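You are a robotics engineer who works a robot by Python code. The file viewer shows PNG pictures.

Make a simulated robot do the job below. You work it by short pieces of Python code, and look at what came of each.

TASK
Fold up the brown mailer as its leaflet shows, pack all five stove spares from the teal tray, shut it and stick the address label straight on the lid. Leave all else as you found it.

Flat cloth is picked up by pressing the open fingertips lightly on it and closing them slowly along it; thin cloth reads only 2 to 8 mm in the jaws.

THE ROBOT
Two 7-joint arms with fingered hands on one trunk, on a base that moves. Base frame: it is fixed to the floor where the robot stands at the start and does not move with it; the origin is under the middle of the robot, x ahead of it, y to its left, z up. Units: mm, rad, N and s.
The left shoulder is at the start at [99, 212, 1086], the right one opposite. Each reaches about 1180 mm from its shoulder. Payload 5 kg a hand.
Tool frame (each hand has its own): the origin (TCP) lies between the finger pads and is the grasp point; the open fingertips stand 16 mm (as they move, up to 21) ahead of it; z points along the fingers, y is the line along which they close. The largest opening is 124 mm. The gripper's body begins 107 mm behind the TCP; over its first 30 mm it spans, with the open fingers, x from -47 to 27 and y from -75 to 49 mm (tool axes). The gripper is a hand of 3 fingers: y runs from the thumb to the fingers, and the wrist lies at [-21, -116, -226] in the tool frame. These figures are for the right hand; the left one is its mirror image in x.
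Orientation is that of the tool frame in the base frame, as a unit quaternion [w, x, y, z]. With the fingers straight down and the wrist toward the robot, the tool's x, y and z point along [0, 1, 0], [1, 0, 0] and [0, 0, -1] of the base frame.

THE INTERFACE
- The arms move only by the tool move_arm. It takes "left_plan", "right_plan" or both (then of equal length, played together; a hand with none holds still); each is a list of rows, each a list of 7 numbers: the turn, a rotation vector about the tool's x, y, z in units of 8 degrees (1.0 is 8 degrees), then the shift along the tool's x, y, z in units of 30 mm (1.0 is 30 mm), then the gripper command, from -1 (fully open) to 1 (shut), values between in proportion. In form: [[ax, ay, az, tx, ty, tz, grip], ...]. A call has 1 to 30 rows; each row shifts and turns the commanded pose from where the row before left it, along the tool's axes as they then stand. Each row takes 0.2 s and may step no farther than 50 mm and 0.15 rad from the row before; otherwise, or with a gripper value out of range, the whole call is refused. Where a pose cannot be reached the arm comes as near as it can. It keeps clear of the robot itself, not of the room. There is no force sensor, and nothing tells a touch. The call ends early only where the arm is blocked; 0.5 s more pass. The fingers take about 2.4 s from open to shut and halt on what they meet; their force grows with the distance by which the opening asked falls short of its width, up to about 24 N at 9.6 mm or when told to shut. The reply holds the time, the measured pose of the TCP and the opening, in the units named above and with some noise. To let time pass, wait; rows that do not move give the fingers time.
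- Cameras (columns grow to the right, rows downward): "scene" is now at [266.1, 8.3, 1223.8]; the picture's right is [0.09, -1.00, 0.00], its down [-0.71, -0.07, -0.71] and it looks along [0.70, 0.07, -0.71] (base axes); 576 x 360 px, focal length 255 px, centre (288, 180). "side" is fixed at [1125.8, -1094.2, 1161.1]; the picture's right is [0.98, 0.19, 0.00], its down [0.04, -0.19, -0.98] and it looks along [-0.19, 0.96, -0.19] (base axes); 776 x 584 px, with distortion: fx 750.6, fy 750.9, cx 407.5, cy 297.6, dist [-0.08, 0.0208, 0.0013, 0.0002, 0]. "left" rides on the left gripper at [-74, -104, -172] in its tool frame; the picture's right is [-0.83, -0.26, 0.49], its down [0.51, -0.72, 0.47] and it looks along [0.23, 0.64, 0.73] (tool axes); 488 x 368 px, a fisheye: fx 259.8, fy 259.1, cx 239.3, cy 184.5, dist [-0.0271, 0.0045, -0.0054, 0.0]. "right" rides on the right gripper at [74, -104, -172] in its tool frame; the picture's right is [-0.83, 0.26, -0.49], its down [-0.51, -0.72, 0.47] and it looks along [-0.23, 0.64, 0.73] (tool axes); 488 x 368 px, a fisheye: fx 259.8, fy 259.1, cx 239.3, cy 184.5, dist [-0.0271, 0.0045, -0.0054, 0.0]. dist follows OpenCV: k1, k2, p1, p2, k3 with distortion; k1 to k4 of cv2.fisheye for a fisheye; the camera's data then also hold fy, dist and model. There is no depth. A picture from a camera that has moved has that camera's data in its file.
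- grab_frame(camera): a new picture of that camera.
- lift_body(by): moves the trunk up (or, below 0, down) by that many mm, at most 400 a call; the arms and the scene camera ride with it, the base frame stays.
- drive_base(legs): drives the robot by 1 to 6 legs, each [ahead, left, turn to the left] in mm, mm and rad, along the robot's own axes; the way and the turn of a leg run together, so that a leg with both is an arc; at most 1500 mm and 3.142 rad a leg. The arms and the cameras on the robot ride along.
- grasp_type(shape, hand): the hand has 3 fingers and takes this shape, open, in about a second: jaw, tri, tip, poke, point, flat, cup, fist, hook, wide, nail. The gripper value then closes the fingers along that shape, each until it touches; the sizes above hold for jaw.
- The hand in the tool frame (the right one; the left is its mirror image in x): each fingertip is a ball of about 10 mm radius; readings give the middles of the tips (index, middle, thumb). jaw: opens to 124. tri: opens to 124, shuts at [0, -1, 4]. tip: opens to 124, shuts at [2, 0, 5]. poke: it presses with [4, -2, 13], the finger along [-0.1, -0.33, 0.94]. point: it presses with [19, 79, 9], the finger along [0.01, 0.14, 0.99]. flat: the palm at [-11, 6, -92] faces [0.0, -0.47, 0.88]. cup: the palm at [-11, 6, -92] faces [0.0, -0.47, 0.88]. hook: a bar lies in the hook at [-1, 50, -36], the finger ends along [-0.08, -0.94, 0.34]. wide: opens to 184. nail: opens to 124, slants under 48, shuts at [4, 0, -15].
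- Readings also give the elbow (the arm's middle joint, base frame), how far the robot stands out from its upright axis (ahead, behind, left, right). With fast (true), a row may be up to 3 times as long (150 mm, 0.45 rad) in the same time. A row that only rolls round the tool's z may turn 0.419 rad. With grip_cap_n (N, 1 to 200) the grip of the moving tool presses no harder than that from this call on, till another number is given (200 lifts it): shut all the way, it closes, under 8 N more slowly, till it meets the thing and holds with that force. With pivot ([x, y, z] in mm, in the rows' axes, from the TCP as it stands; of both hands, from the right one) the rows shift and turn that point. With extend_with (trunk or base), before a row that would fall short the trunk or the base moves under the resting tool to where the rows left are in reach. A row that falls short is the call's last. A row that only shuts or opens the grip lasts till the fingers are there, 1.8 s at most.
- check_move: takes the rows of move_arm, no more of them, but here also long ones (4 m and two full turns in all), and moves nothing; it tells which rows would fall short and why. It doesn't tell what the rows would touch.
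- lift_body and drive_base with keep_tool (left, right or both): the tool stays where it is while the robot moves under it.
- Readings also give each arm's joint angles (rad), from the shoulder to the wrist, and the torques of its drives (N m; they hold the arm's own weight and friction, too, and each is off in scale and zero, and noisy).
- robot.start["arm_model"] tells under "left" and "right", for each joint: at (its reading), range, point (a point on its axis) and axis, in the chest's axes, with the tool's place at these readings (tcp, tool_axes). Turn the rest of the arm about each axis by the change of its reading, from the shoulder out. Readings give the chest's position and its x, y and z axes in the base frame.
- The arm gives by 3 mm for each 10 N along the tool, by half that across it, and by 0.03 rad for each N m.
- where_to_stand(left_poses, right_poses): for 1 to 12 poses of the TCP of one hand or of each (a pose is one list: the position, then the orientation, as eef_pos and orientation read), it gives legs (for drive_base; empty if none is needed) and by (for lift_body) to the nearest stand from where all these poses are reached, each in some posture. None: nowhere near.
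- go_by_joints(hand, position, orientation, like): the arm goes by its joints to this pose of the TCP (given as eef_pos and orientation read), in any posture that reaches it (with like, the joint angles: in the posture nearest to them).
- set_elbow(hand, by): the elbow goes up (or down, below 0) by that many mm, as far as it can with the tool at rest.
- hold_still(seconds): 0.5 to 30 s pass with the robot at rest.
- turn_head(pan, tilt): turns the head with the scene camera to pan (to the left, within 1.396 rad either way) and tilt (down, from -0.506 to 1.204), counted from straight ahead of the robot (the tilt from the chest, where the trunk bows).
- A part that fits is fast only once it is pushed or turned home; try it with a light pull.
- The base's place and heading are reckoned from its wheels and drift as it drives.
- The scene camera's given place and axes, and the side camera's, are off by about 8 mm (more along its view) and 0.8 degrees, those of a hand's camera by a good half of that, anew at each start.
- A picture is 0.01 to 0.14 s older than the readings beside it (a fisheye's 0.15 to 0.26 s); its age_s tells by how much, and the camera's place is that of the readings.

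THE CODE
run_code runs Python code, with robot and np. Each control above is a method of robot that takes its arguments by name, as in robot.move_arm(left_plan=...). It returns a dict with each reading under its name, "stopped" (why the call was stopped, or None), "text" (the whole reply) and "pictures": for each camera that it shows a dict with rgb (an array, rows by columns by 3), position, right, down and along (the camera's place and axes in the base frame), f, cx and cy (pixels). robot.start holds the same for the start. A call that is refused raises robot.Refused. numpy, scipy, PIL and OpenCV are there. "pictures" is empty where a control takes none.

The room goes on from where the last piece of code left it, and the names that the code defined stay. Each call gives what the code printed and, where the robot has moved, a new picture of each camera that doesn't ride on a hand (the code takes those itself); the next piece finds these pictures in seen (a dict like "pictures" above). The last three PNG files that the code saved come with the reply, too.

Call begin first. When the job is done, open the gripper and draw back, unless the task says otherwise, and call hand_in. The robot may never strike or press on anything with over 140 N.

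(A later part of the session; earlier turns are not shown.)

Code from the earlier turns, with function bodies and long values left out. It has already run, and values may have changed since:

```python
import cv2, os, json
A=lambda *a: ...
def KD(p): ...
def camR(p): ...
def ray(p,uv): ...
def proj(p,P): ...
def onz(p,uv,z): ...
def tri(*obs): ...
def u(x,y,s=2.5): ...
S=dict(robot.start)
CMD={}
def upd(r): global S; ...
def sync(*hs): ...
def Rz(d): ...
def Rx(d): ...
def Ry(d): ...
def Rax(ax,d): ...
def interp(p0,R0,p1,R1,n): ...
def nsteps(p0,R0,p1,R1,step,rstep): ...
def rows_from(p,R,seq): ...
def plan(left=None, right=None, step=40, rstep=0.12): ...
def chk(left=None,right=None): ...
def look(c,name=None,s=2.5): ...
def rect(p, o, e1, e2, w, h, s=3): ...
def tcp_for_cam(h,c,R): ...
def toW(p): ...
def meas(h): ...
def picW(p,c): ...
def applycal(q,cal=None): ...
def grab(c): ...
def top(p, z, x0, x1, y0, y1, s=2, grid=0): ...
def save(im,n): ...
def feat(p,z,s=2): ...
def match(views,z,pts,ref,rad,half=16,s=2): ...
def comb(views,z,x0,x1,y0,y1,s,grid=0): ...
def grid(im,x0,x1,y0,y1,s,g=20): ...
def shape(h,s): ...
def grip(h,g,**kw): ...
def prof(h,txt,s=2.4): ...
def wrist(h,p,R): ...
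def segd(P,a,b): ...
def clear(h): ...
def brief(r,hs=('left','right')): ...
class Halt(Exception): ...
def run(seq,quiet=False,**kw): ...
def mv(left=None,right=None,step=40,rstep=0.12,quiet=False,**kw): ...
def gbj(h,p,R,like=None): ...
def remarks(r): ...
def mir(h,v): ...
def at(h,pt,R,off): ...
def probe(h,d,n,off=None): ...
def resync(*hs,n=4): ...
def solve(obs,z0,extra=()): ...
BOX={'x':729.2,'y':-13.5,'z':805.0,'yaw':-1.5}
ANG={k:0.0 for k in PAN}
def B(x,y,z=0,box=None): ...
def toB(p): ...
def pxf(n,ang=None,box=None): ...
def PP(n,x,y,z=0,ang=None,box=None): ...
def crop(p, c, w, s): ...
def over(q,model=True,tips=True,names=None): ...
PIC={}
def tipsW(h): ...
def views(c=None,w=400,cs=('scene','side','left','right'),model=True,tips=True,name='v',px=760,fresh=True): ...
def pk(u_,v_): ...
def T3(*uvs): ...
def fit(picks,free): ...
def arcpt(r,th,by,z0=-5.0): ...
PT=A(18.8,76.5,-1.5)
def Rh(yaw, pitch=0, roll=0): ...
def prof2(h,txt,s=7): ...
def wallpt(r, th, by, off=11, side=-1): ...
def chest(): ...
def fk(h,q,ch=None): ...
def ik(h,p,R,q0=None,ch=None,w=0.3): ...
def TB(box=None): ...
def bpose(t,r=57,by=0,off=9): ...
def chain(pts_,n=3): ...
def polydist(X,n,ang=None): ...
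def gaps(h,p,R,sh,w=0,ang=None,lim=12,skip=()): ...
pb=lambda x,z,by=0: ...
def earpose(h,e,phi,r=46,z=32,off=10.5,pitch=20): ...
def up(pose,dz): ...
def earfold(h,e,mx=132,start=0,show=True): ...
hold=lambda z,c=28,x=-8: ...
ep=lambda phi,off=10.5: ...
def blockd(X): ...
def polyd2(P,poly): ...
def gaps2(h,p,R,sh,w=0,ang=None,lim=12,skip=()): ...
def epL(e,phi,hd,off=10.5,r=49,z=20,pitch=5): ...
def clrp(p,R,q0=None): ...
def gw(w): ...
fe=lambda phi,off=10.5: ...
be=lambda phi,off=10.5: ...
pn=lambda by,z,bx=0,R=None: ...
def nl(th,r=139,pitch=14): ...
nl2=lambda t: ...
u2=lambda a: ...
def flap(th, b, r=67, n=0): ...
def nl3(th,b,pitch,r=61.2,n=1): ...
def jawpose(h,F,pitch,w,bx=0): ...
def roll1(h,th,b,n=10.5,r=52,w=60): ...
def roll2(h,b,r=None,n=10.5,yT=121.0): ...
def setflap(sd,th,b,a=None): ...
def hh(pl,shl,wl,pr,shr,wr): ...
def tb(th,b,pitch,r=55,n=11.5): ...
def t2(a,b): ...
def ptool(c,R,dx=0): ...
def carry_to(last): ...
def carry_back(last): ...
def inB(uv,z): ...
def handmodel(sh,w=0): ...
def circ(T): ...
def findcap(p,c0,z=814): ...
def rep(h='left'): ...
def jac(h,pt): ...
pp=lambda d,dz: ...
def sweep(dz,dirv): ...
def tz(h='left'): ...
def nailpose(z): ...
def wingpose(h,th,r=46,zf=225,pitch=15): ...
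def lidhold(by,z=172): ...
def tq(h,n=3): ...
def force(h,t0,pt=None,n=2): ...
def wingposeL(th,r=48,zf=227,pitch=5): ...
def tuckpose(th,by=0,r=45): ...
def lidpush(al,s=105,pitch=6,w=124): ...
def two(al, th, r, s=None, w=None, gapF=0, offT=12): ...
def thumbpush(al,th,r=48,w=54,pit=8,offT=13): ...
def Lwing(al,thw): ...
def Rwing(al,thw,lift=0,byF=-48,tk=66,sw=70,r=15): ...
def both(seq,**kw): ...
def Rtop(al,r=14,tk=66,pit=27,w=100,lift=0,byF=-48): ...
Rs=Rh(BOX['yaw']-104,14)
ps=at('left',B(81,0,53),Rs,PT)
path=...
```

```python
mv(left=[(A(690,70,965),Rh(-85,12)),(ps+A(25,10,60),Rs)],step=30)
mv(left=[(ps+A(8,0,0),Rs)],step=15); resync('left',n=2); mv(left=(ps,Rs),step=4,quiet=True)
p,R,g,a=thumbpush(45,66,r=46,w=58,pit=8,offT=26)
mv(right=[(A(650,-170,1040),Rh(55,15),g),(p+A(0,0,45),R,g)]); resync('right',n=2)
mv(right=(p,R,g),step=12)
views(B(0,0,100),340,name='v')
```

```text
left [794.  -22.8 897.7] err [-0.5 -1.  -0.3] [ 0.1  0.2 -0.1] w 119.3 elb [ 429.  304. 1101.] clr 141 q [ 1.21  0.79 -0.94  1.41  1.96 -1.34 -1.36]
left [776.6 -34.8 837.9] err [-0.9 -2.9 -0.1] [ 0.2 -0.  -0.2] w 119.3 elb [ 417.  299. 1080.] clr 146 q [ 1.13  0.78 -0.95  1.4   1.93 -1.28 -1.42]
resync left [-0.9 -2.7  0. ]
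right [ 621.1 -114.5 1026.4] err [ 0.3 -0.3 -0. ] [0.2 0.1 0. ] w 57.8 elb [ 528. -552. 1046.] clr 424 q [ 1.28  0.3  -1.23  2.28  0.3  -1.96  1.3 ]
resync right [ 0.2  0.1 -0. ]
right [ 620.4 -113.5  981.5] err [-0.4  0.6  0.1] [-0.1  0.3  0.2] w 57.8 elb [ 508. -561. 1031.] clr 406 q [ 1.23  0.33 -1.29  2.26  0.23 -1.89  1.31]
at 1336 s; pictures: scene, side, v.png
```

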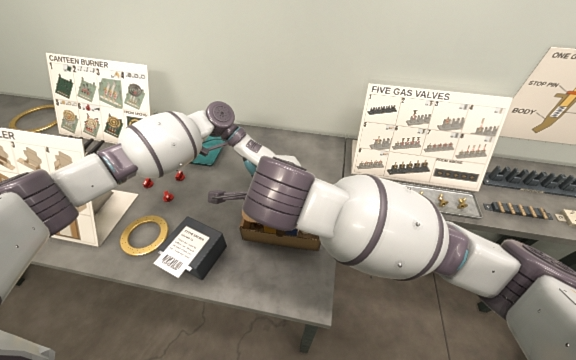

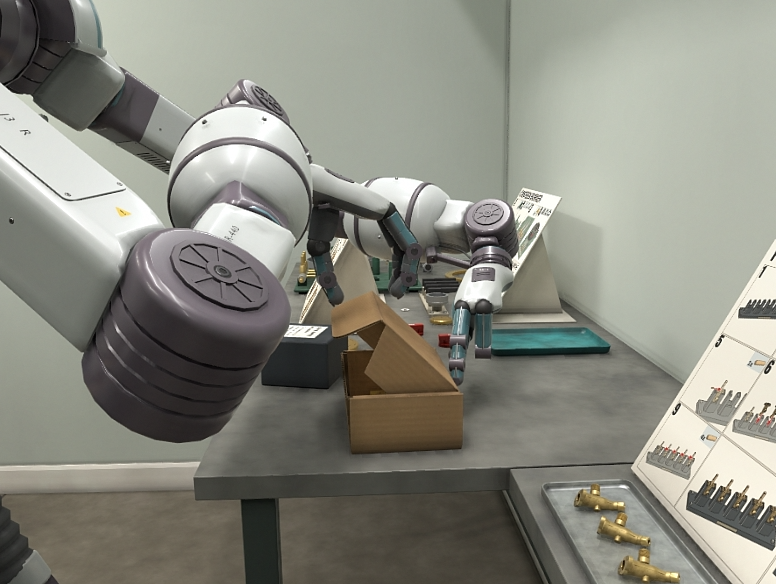

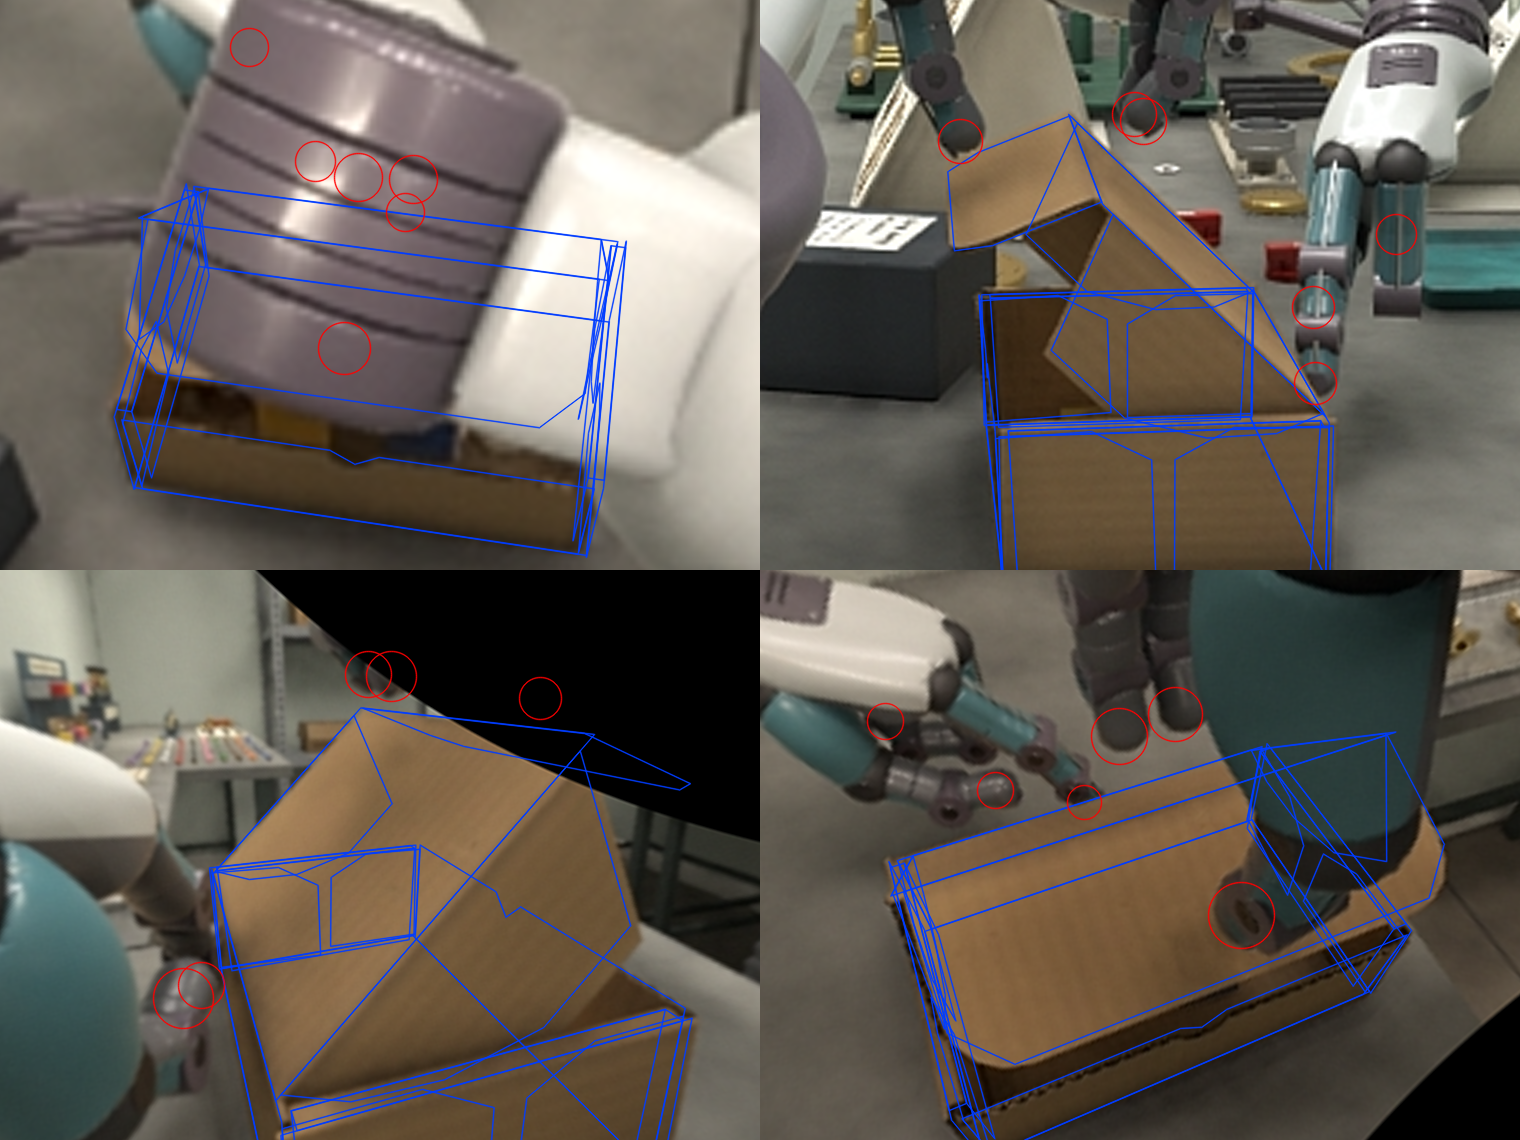

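```python
seq=[thumbpush(45,66,r=44,w=58,pit=8,offT=11.5)[:3],thumbpush(45,74,r=44,w=58,pit=8,offT=11.5)[:3],thumbpush(46,80,r=43,w=56,pit=10,offT=11.5)[:3],two(47,86,43,100,offT=11.5)[:3],two(48,92,42,100,offT=11.5)[:3]]
mv(right=seq,step=4,rstep=0.04)
ANG.update(lid=48,tuck=92)
views(B(0,0,100),300,name='v',cs=('side','right'))
print(S['right_fingertips'],S['left_fingertips'])
```

```text
right [ 627.6 -112.1  948.3] err [0.6 0.4 2.1] [0.6 0.3 0.3] w 50.4 elb [ 496. -579. 1019.] clr 387 q [ 1.19  0.36 -1.36  2.24  0.09 -1.8   1.35]
[[8.2, 34.2, 4.6], [-15.2, 33.7, 4.5], [0.1, -36.8, 3.5]] [[-18.9, 76.8, 0.0], [12.9, -9.1, -69.2], [-23.6, 36.7, -33.1]]
at 1339 s; pictures: scene, side, v.png
```

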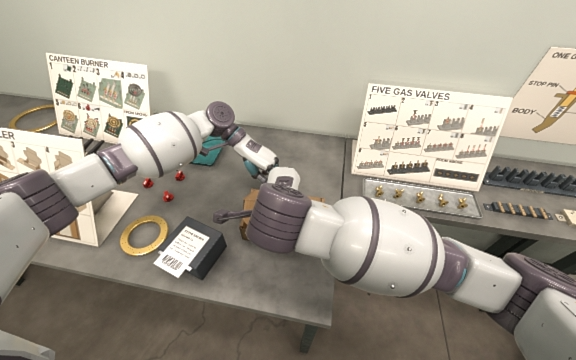

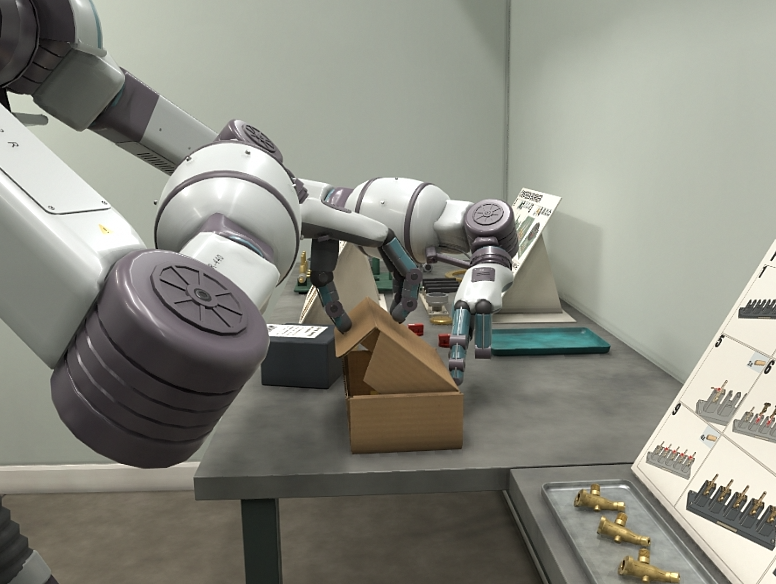

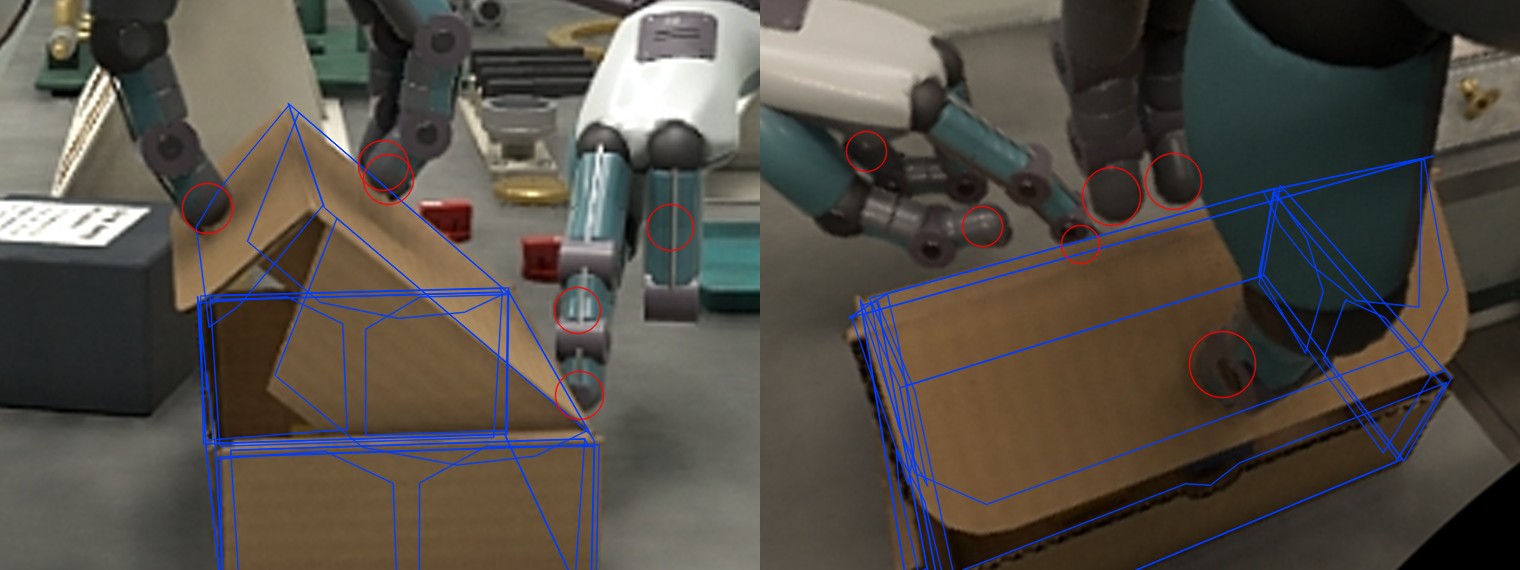

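```python
print(toB(tipsW('right')[2]).round(1))
mv(right=[two(48,t,r,100,offT=11)[:3] for t,r in ((97,41),(102,41),(107,40),(112,40))],step=4,rstep=0.04)
ANG.update(lid=50,tuck=100)
views(B(0,0,100),300,name='v',cs=('side','right'))
print(S['right_fingertips'],S['left_fingertips'],toB(tipsW('right')[2]).round(1))
```

```text
[-67.3   1.4 132.2]
right [ 631.5 -112.3  943.9] err [-0.6 -0.3  2.4] [0.2 0.3 0.1] w 43.2 elb [ 492. -584. 1020.] clr 382 q [ 1.19  0.38 -1.48  2.25 -0.15 -1.76  1.4 ]
[[7.7, 28.2, 4.1], [-15.1, 30.3, 3.3], [0.3, -30.0, 2.8]] [[-18.2, 77.1, 0.2], [12.9, -9.1, -69.2], [-23.6, 36.7, -33.1]] [-54.7   1.  124.6]
at 1341 s; pictures: scene, side, v.png
```

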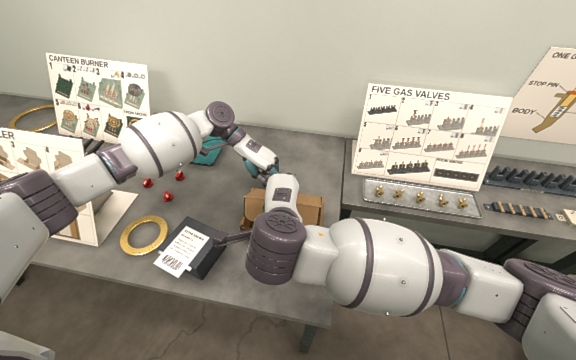

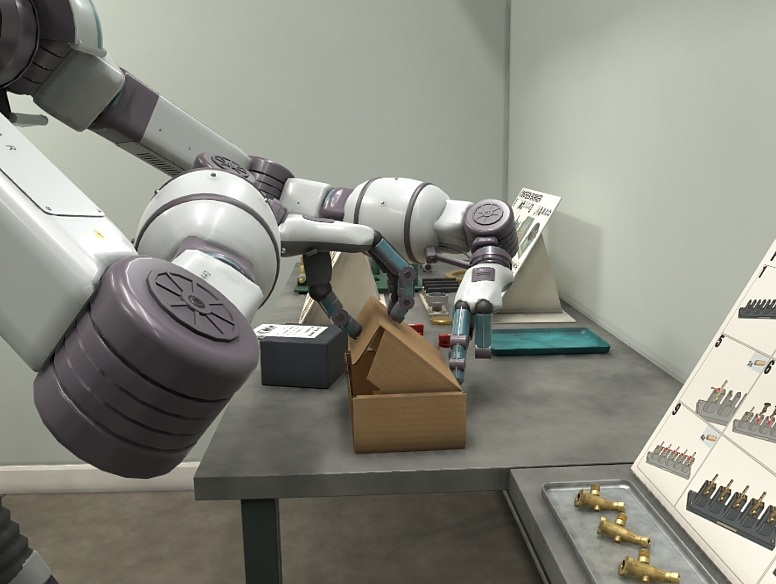

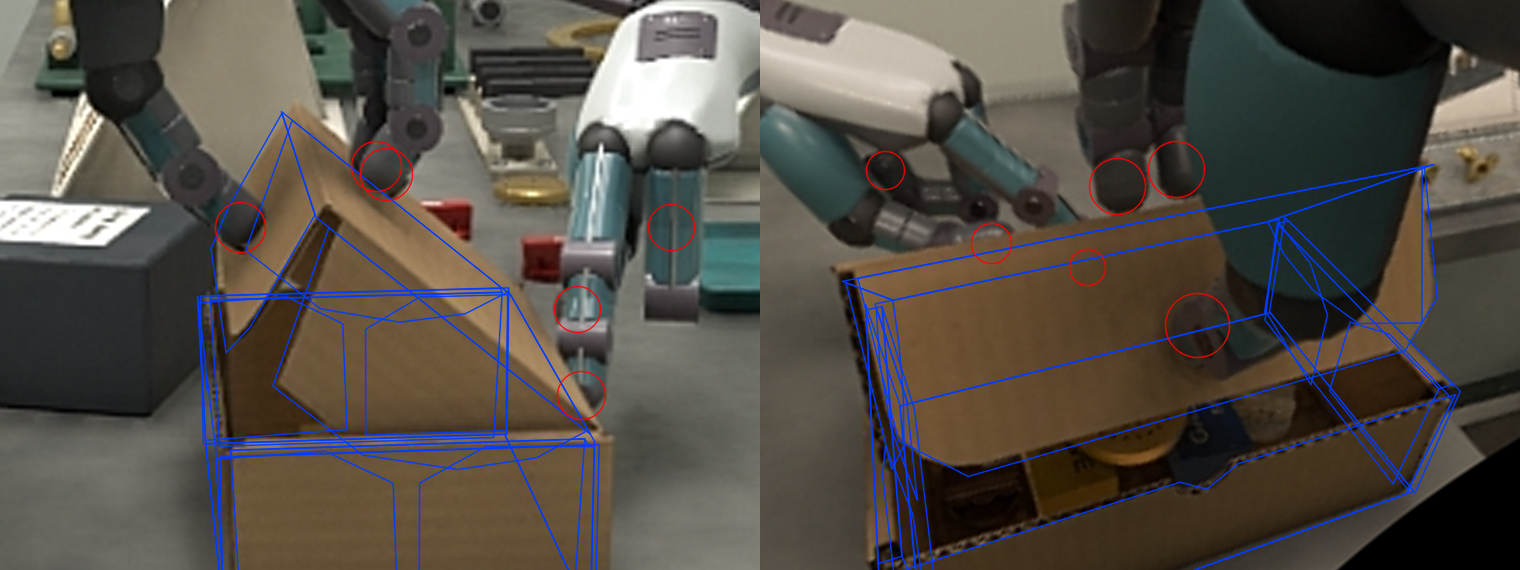

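```python
o=B(5,0,0); BOX.update(x=float(o[0]),y=float(o[1]))
mv(right=[two(a,t,r,100,offT=11)[:3] for a,t,r in ((49,112,40),(52,113,39),(55,113,38),(57,113,37))],step=3,rstep=0.03)
ANG.update(lid=57,tuck=104)
views(B(-20,0,90),260,name='v',cs=('side','right'))
print(S['right_fingertips'],S['left_fingertips'],toB(tipsW('right')[2]).round(1))
```

```text
right [ 626.6 -111.6  928.7] err [-1.7  0.8  1.5] [0.4 0.1 0.2] w 38.8 elb [ 483. -591. 1011.] clr 381 q [ 1.17  0.39 -1.58  2.24 -0.35 -1.74  1.45]
[[8.4, 28.9, 4.6], [-14.5, 29.3, 4.6], [0.2, -29.9, 4.3]] [[-19.0, 77.9, 0.2], [12.9, -9.1, -69.2], [-23.6, 36.7, -33.1]] [-61.6   2.2 104.8]
at 1343 s; pictures: scene, side, v.png
```

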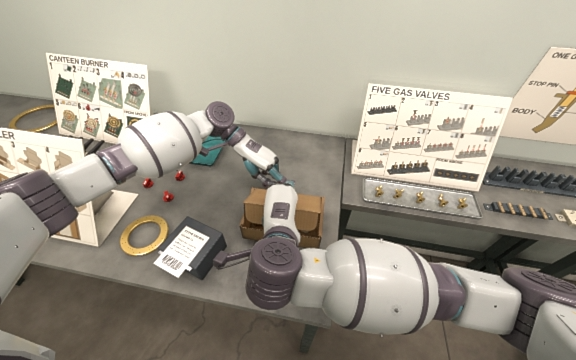

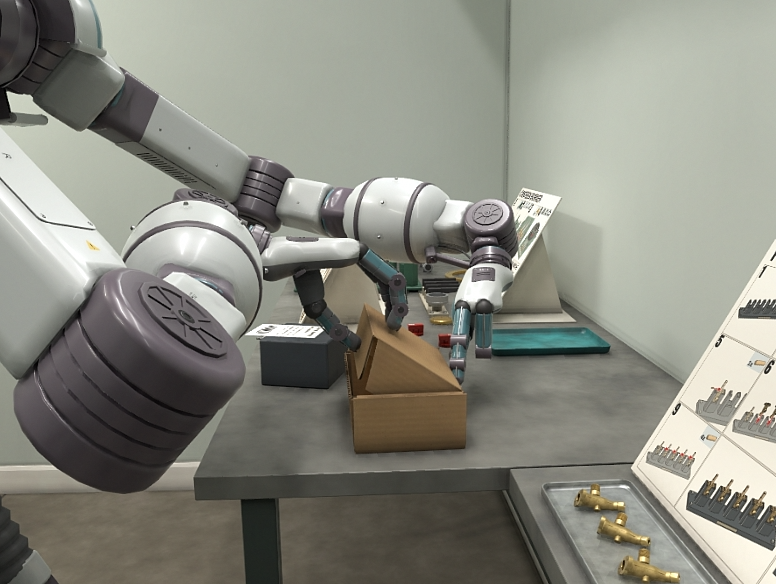

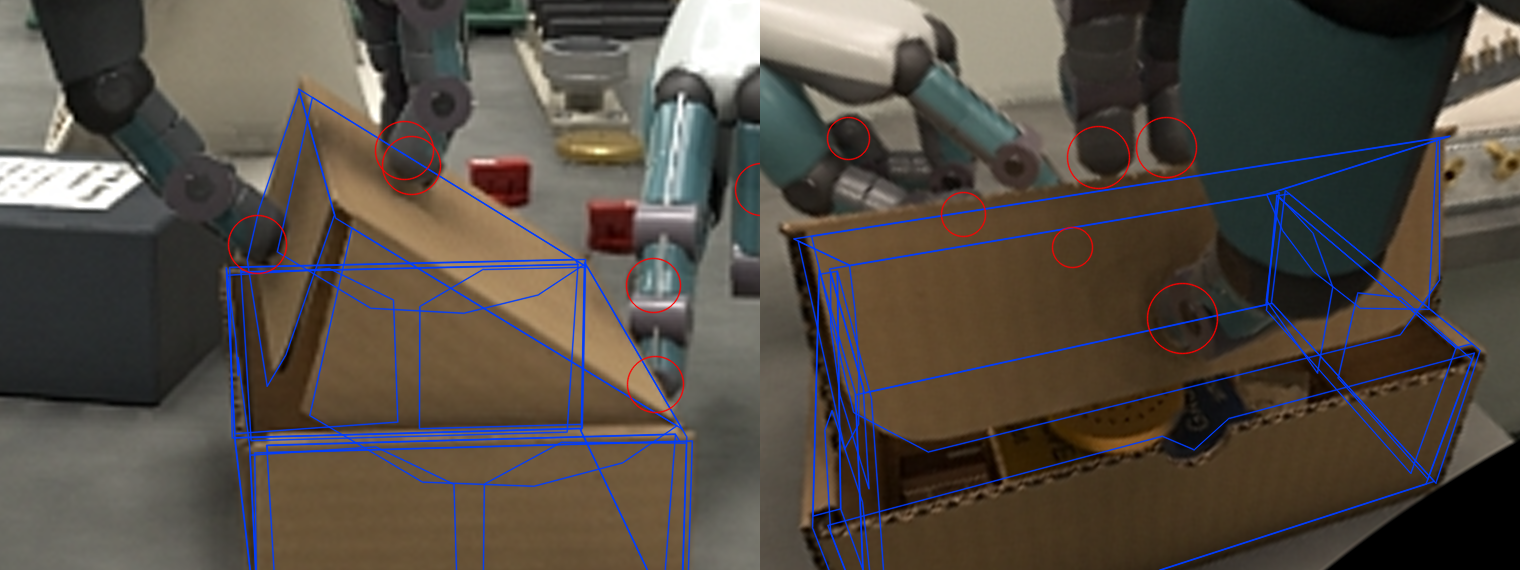

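```python
mv(right=[two(a,t,r,100,offT=11)[:3] for a,t,r in ((60,113,36.5),(63,112,36),(65,111,35.5),(67,110,35))],step=3,rstep=0.03)
ANG.update(lid=66,tuck=102)
views(B(-20,0,90),260,name='v',cs=('side','right'))
print(S['right_fingertips'],S['left_fingertips'],toB(tipsW('right')[2]).round(1))
```

```text
right [ 619.7 -113.6  911.9] err [-0.1 -0.3  2. ] [0.3 0.4 0.2] w 38.9 elb [ 470. -594.  998.] clr 380 q [ 1.14  0.4  -1.66  2.21 -0.53 -1.72  1.5 ]
[[8.4, 28.9, 4.6], [-14.5, 29.3, 4.6], [0.2, -29.9, 4.3]] [[-19.1, 77.0, 1.3], [12.9, -9.1, -69.2], [-23.6, 36.7, -33.1]] [-66.3   0.9  85.5]
at 1345 s; pictures: scene, side, v.png
```

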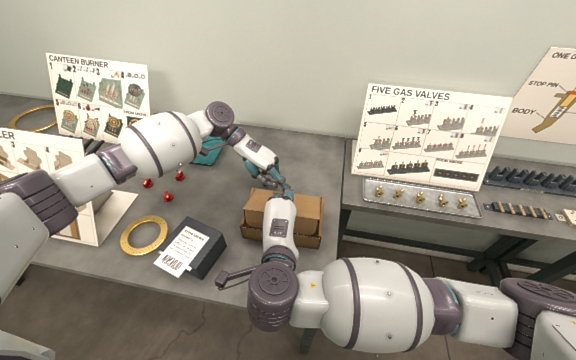

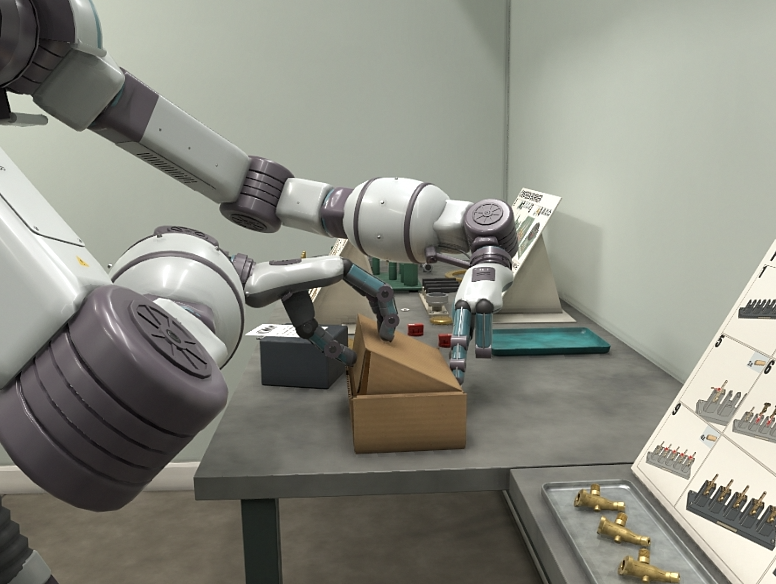

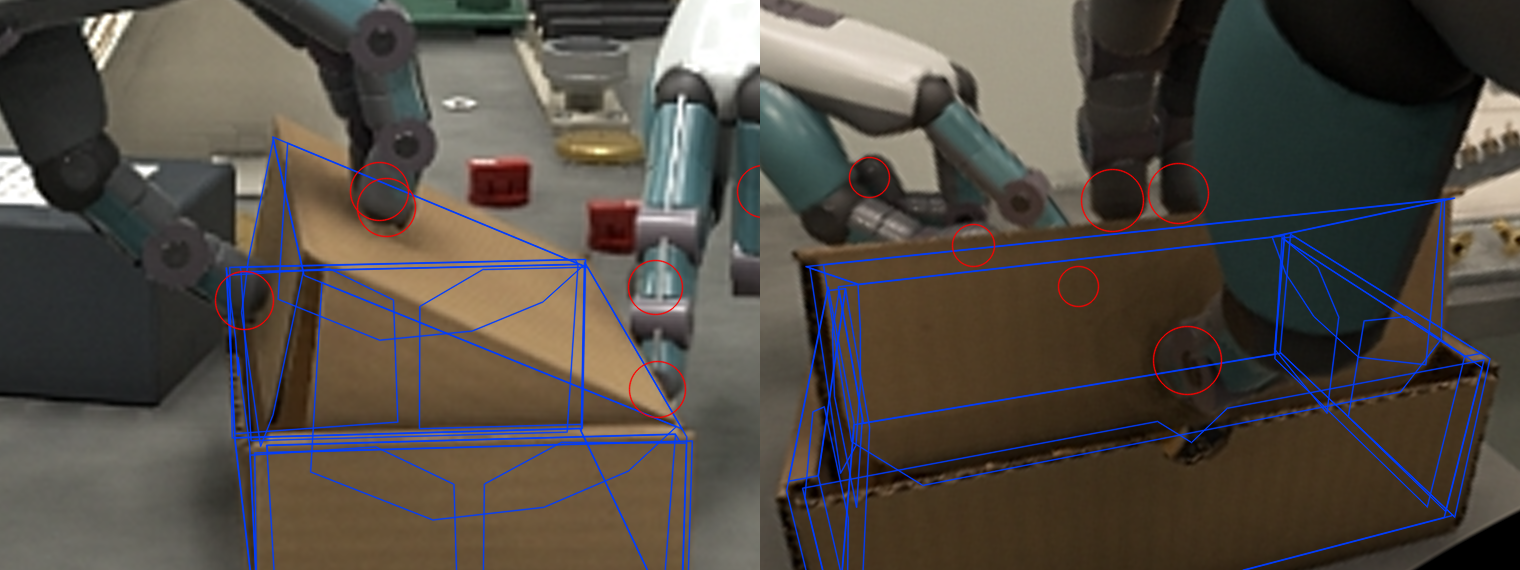

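```python
def fpose(al,pit,w,s=100,by=0,off=13.3):
    a=dict(ANG); a['lid']=al; R=Rh(BOX['yaw'],pit)
    return at('right',PP('lid',135+s,by,-off,a),R,(-1,w/2+9.7,4.3)),R,gw(w)
print(two(67,110,35,100,offT=11)[4:], fpose(67,36,37)[0]-CMD['right'][0])
mv(right=[two(69,108,34,100,offT=11)[:3]],step=2,rstep=0.03,quiet=True)
mv(right=[fpose(70,32,42),fpose(70.5,27,48),fpose(71.5,23,56),fpose(73,20,66)],step=2.5,rstep=0.03); upd(robot.hold_still(seconds=0.5))
ANG.update(lid=72,tuck=96)
views(B(-20,0,90),260,name='v0',cs=('side','right'))
mv(right=[fpose(76,17,76),fpose(80,14,84)],step=2.5,rstep=0.03)
ANG.update(lid=79,tuck=92)
views(B(-20,0,90),260,name='v',cs=('side','right'))
print(S['right_fingertips'])
```

```text
(np.float64(37.9), np.float64(37.4), 100) [-0.218 -0.022  1.333]
right [ 599.9 -114.   904.9] err [1.3 1.4 0.5] [ 0.2 -0.4  0. ] w 67.8 elb [ 470. -587.  996.] clr 394 q [ 1.13  0.39 -1.52  2.26 -0.18 -1.77  1.42]
right [ 584.7 -117.5  896.7] err [ 0.1 -0.7  1.6] [ 0.4 -0.5  0. ] w 83.3 elb [ 471. -585.  994.] clr 404 q [ 1.12  0.38 -1.48  2.26 -0.08 -1.79  1.41]
[[8.5, 51.1, 5.2], [-15.9, 52.8, 4.5], [-0.2, -51.2, 4.2]]
at 1351 s; pictures: scene, side, v0.png, v.png
```

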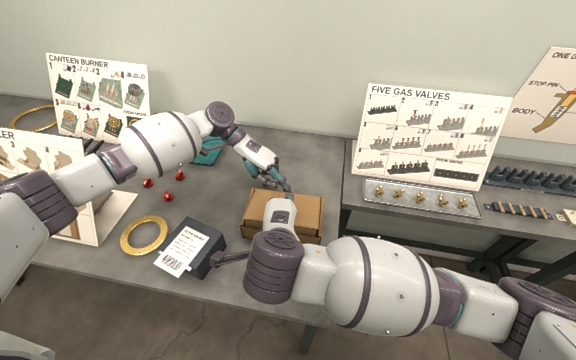

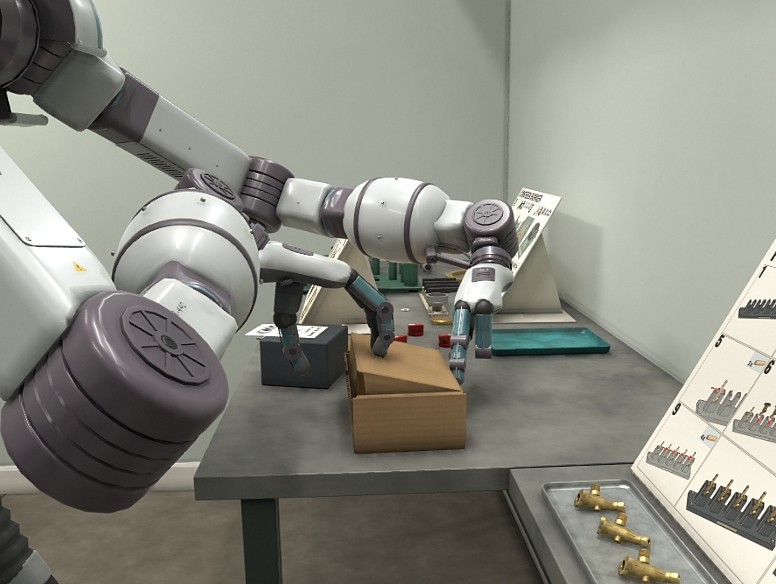

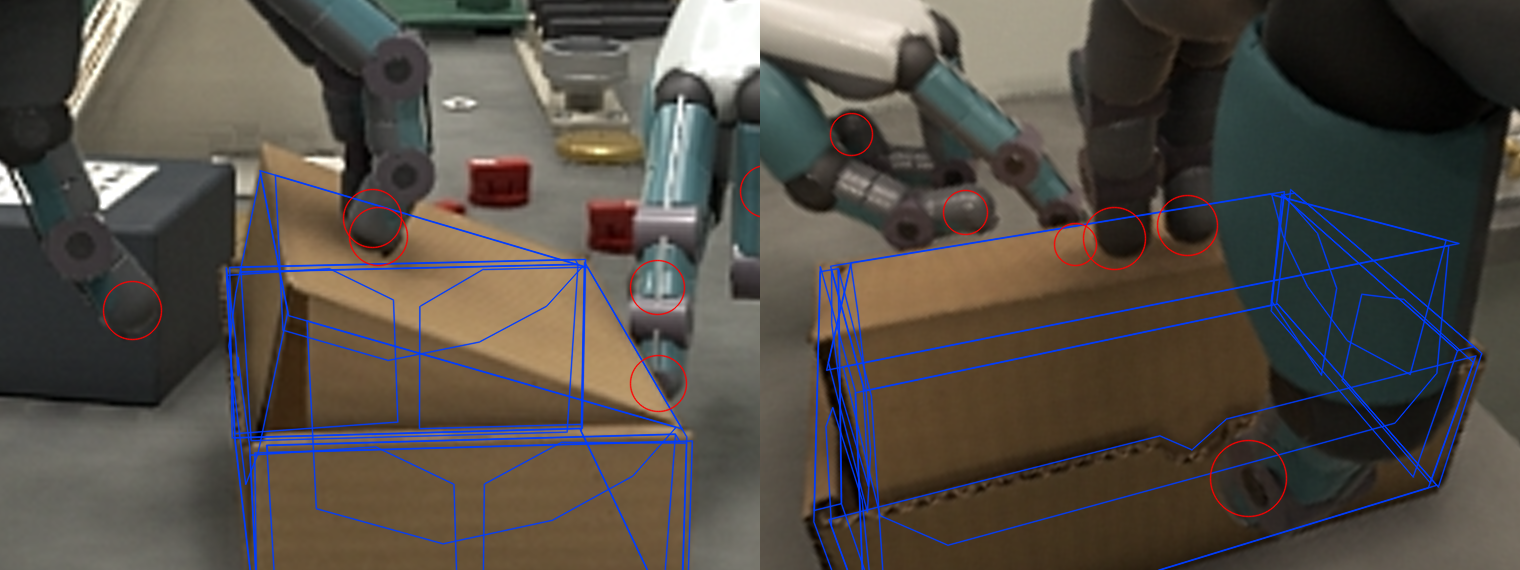

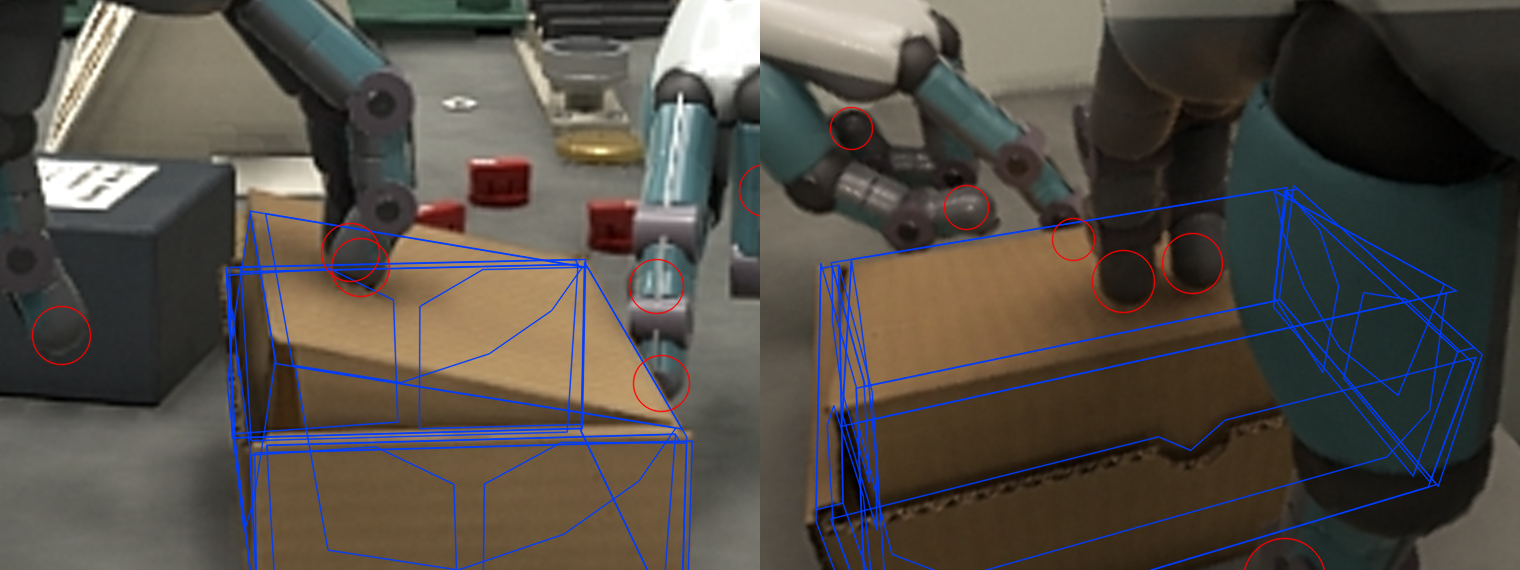

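```python
t0=tq('right',2)
for al in (84,87,90,92,94,96):
    mv(right=fpose(al,12,88),step=2.5,rstep=0.03,quiet=True)
    f=force('right',t0,tipsW('right')[0],n=1); print(al,f,(meas('right')[0]-CMD['right'][0]).round(1),toB(tipsW('right')[0]).round(1))
    if f[2]<-12: break
ANG.update(lid=90,tuck=88)
views(B(-10,0,60),260,name='v',cs=('side','right'),model=False)
```

```text
84 [-0.8 -0.  -0. ] [-0.1  0.9  1. ] [-31.6  11.   92.2]
87 [-1.6  0.   0.7] [-0.5  1.1  2.1] [-33.1  11.2  88.3]
90 [-0.8 -0.1  0.4] [-0.2  0.6  0.1] [-33.6  10.6  80.8]
92 [-1.2 -0.8  2.4] [ 0.7 -0.7  0.6] [-33.3   9.3  77.7]
94 [-0.8 -0.1  1.2] [-0.5 -0.5  1.9] [-34.8   9.6  75.6]
96 [-0.9  0.4 -3.2] [ 1.8 -0.1  2. ] [-32.7   9.9  72.6]
at 1361 s; pictures: scene, side, v.png
```

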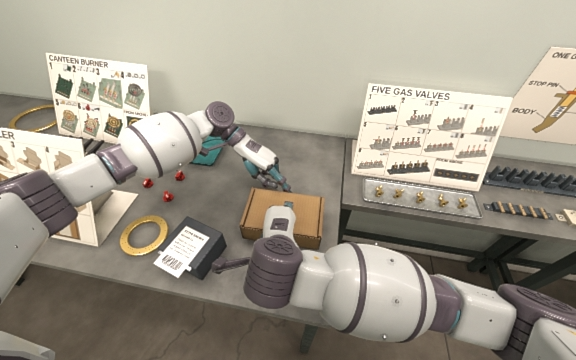

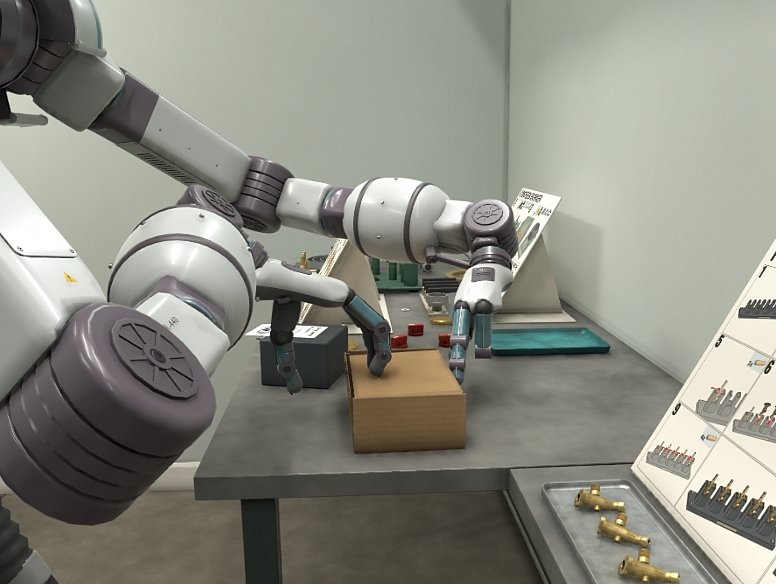

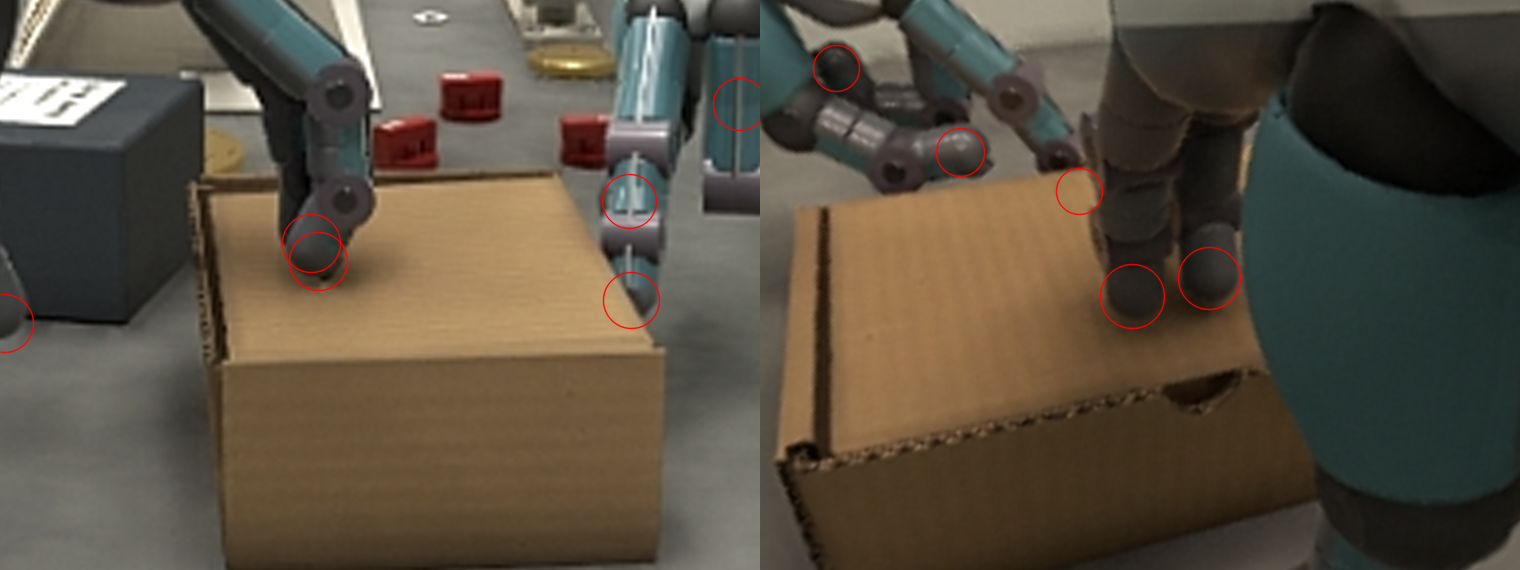

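```python
p,R=CMD['right']
mv(right=(p+A(0,0,20),None),step=4,quiet=True)
mv(right=[(p+A(0,0,70),None),(A(620,-300,1000),Rh(60,20))],quiet=True)
p,R=CMD['left']
mv(left=[(p+A(15,0,0),None),(p+A(15,20,90),None),(A(680,70,985),Rh(-75,10))],step=25)
upd(robot.hold_still(seconds=5))
views(B(-10,0,60),300,name='v',model=False,tips=False)
```

```text
left [682.4  70.7 984. ] err [ 2.4  0.7 -1. ] [-0.   0.1 -0. ] w 118.8 elb [ 272.  433. 1206.] clr 167 q [ 1.04  1.27 -0.84  1.92  1.96 -0.99 -0.95]
at 1373 s; pictures: scene, side, v.png
```

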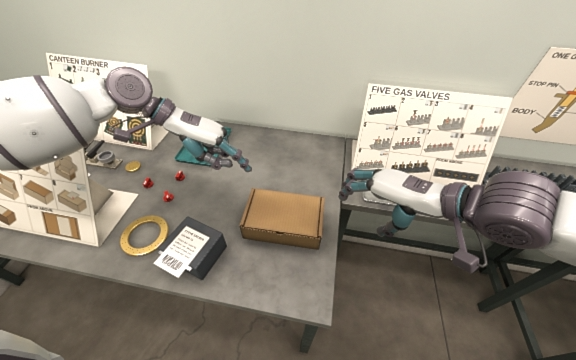

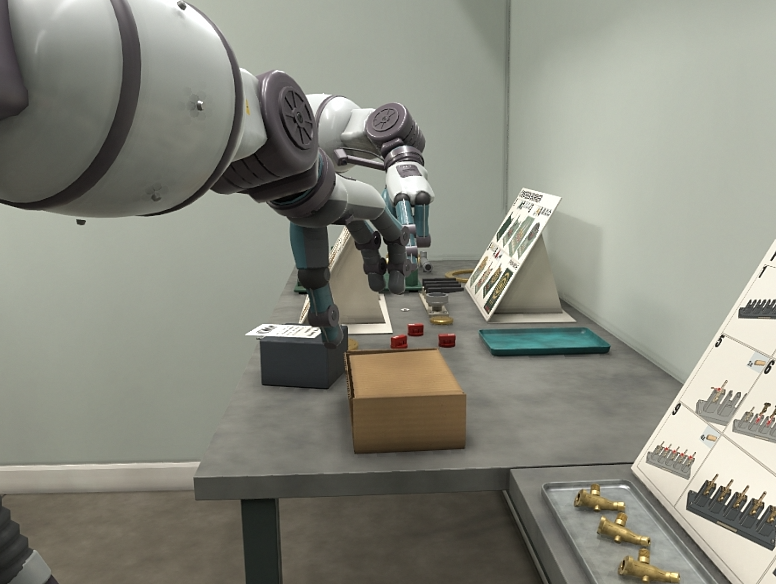

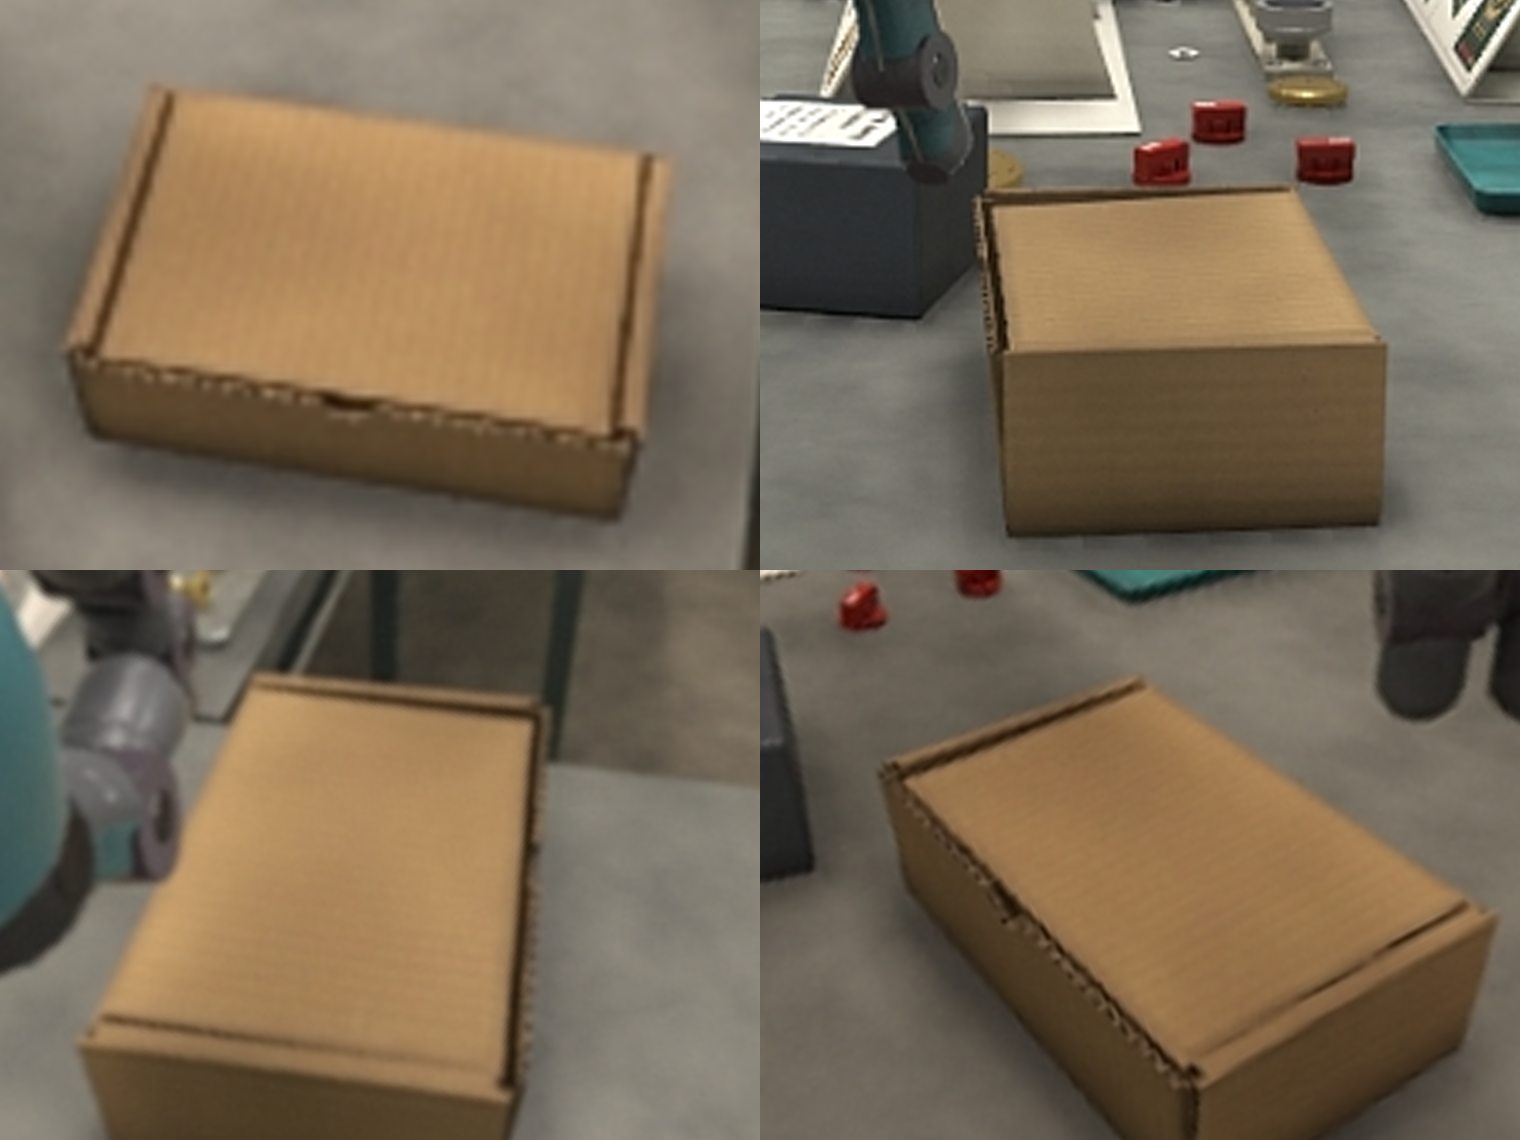

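```python
ANG.update(lid=92,tuck=88,wingL=88,wingR=88)
mv(left=[(A(640,110,1060),Rh(-70,10))],quiet=True)
# right camera to look at the label from the front right
mv(right=[(A(560,-190,990),Rh(50,35))])
views(A(490,105,875),220,name='v',model=False,tips=False)
turn=robot.turn_head
p=PIC['scene']; save(cv2.resize(p['rgb'][150:300,0:150],None,fx=7,fy=7,interpolation=cv2.INTER_CUBIC),'t')
```

```text
right [ 559.9 -189.1  991.6] err [-0.1  0.9  1.6] [ 0.2 -0.2 -0.3] w 87.5 elb [ 339. -808. 1072.] clr 436 q [ 0.96  0.94 -1.23  2.5   0.01 -0.7   0.93]
at 1375 s; pictures: scene, side, v.png, t.png
```

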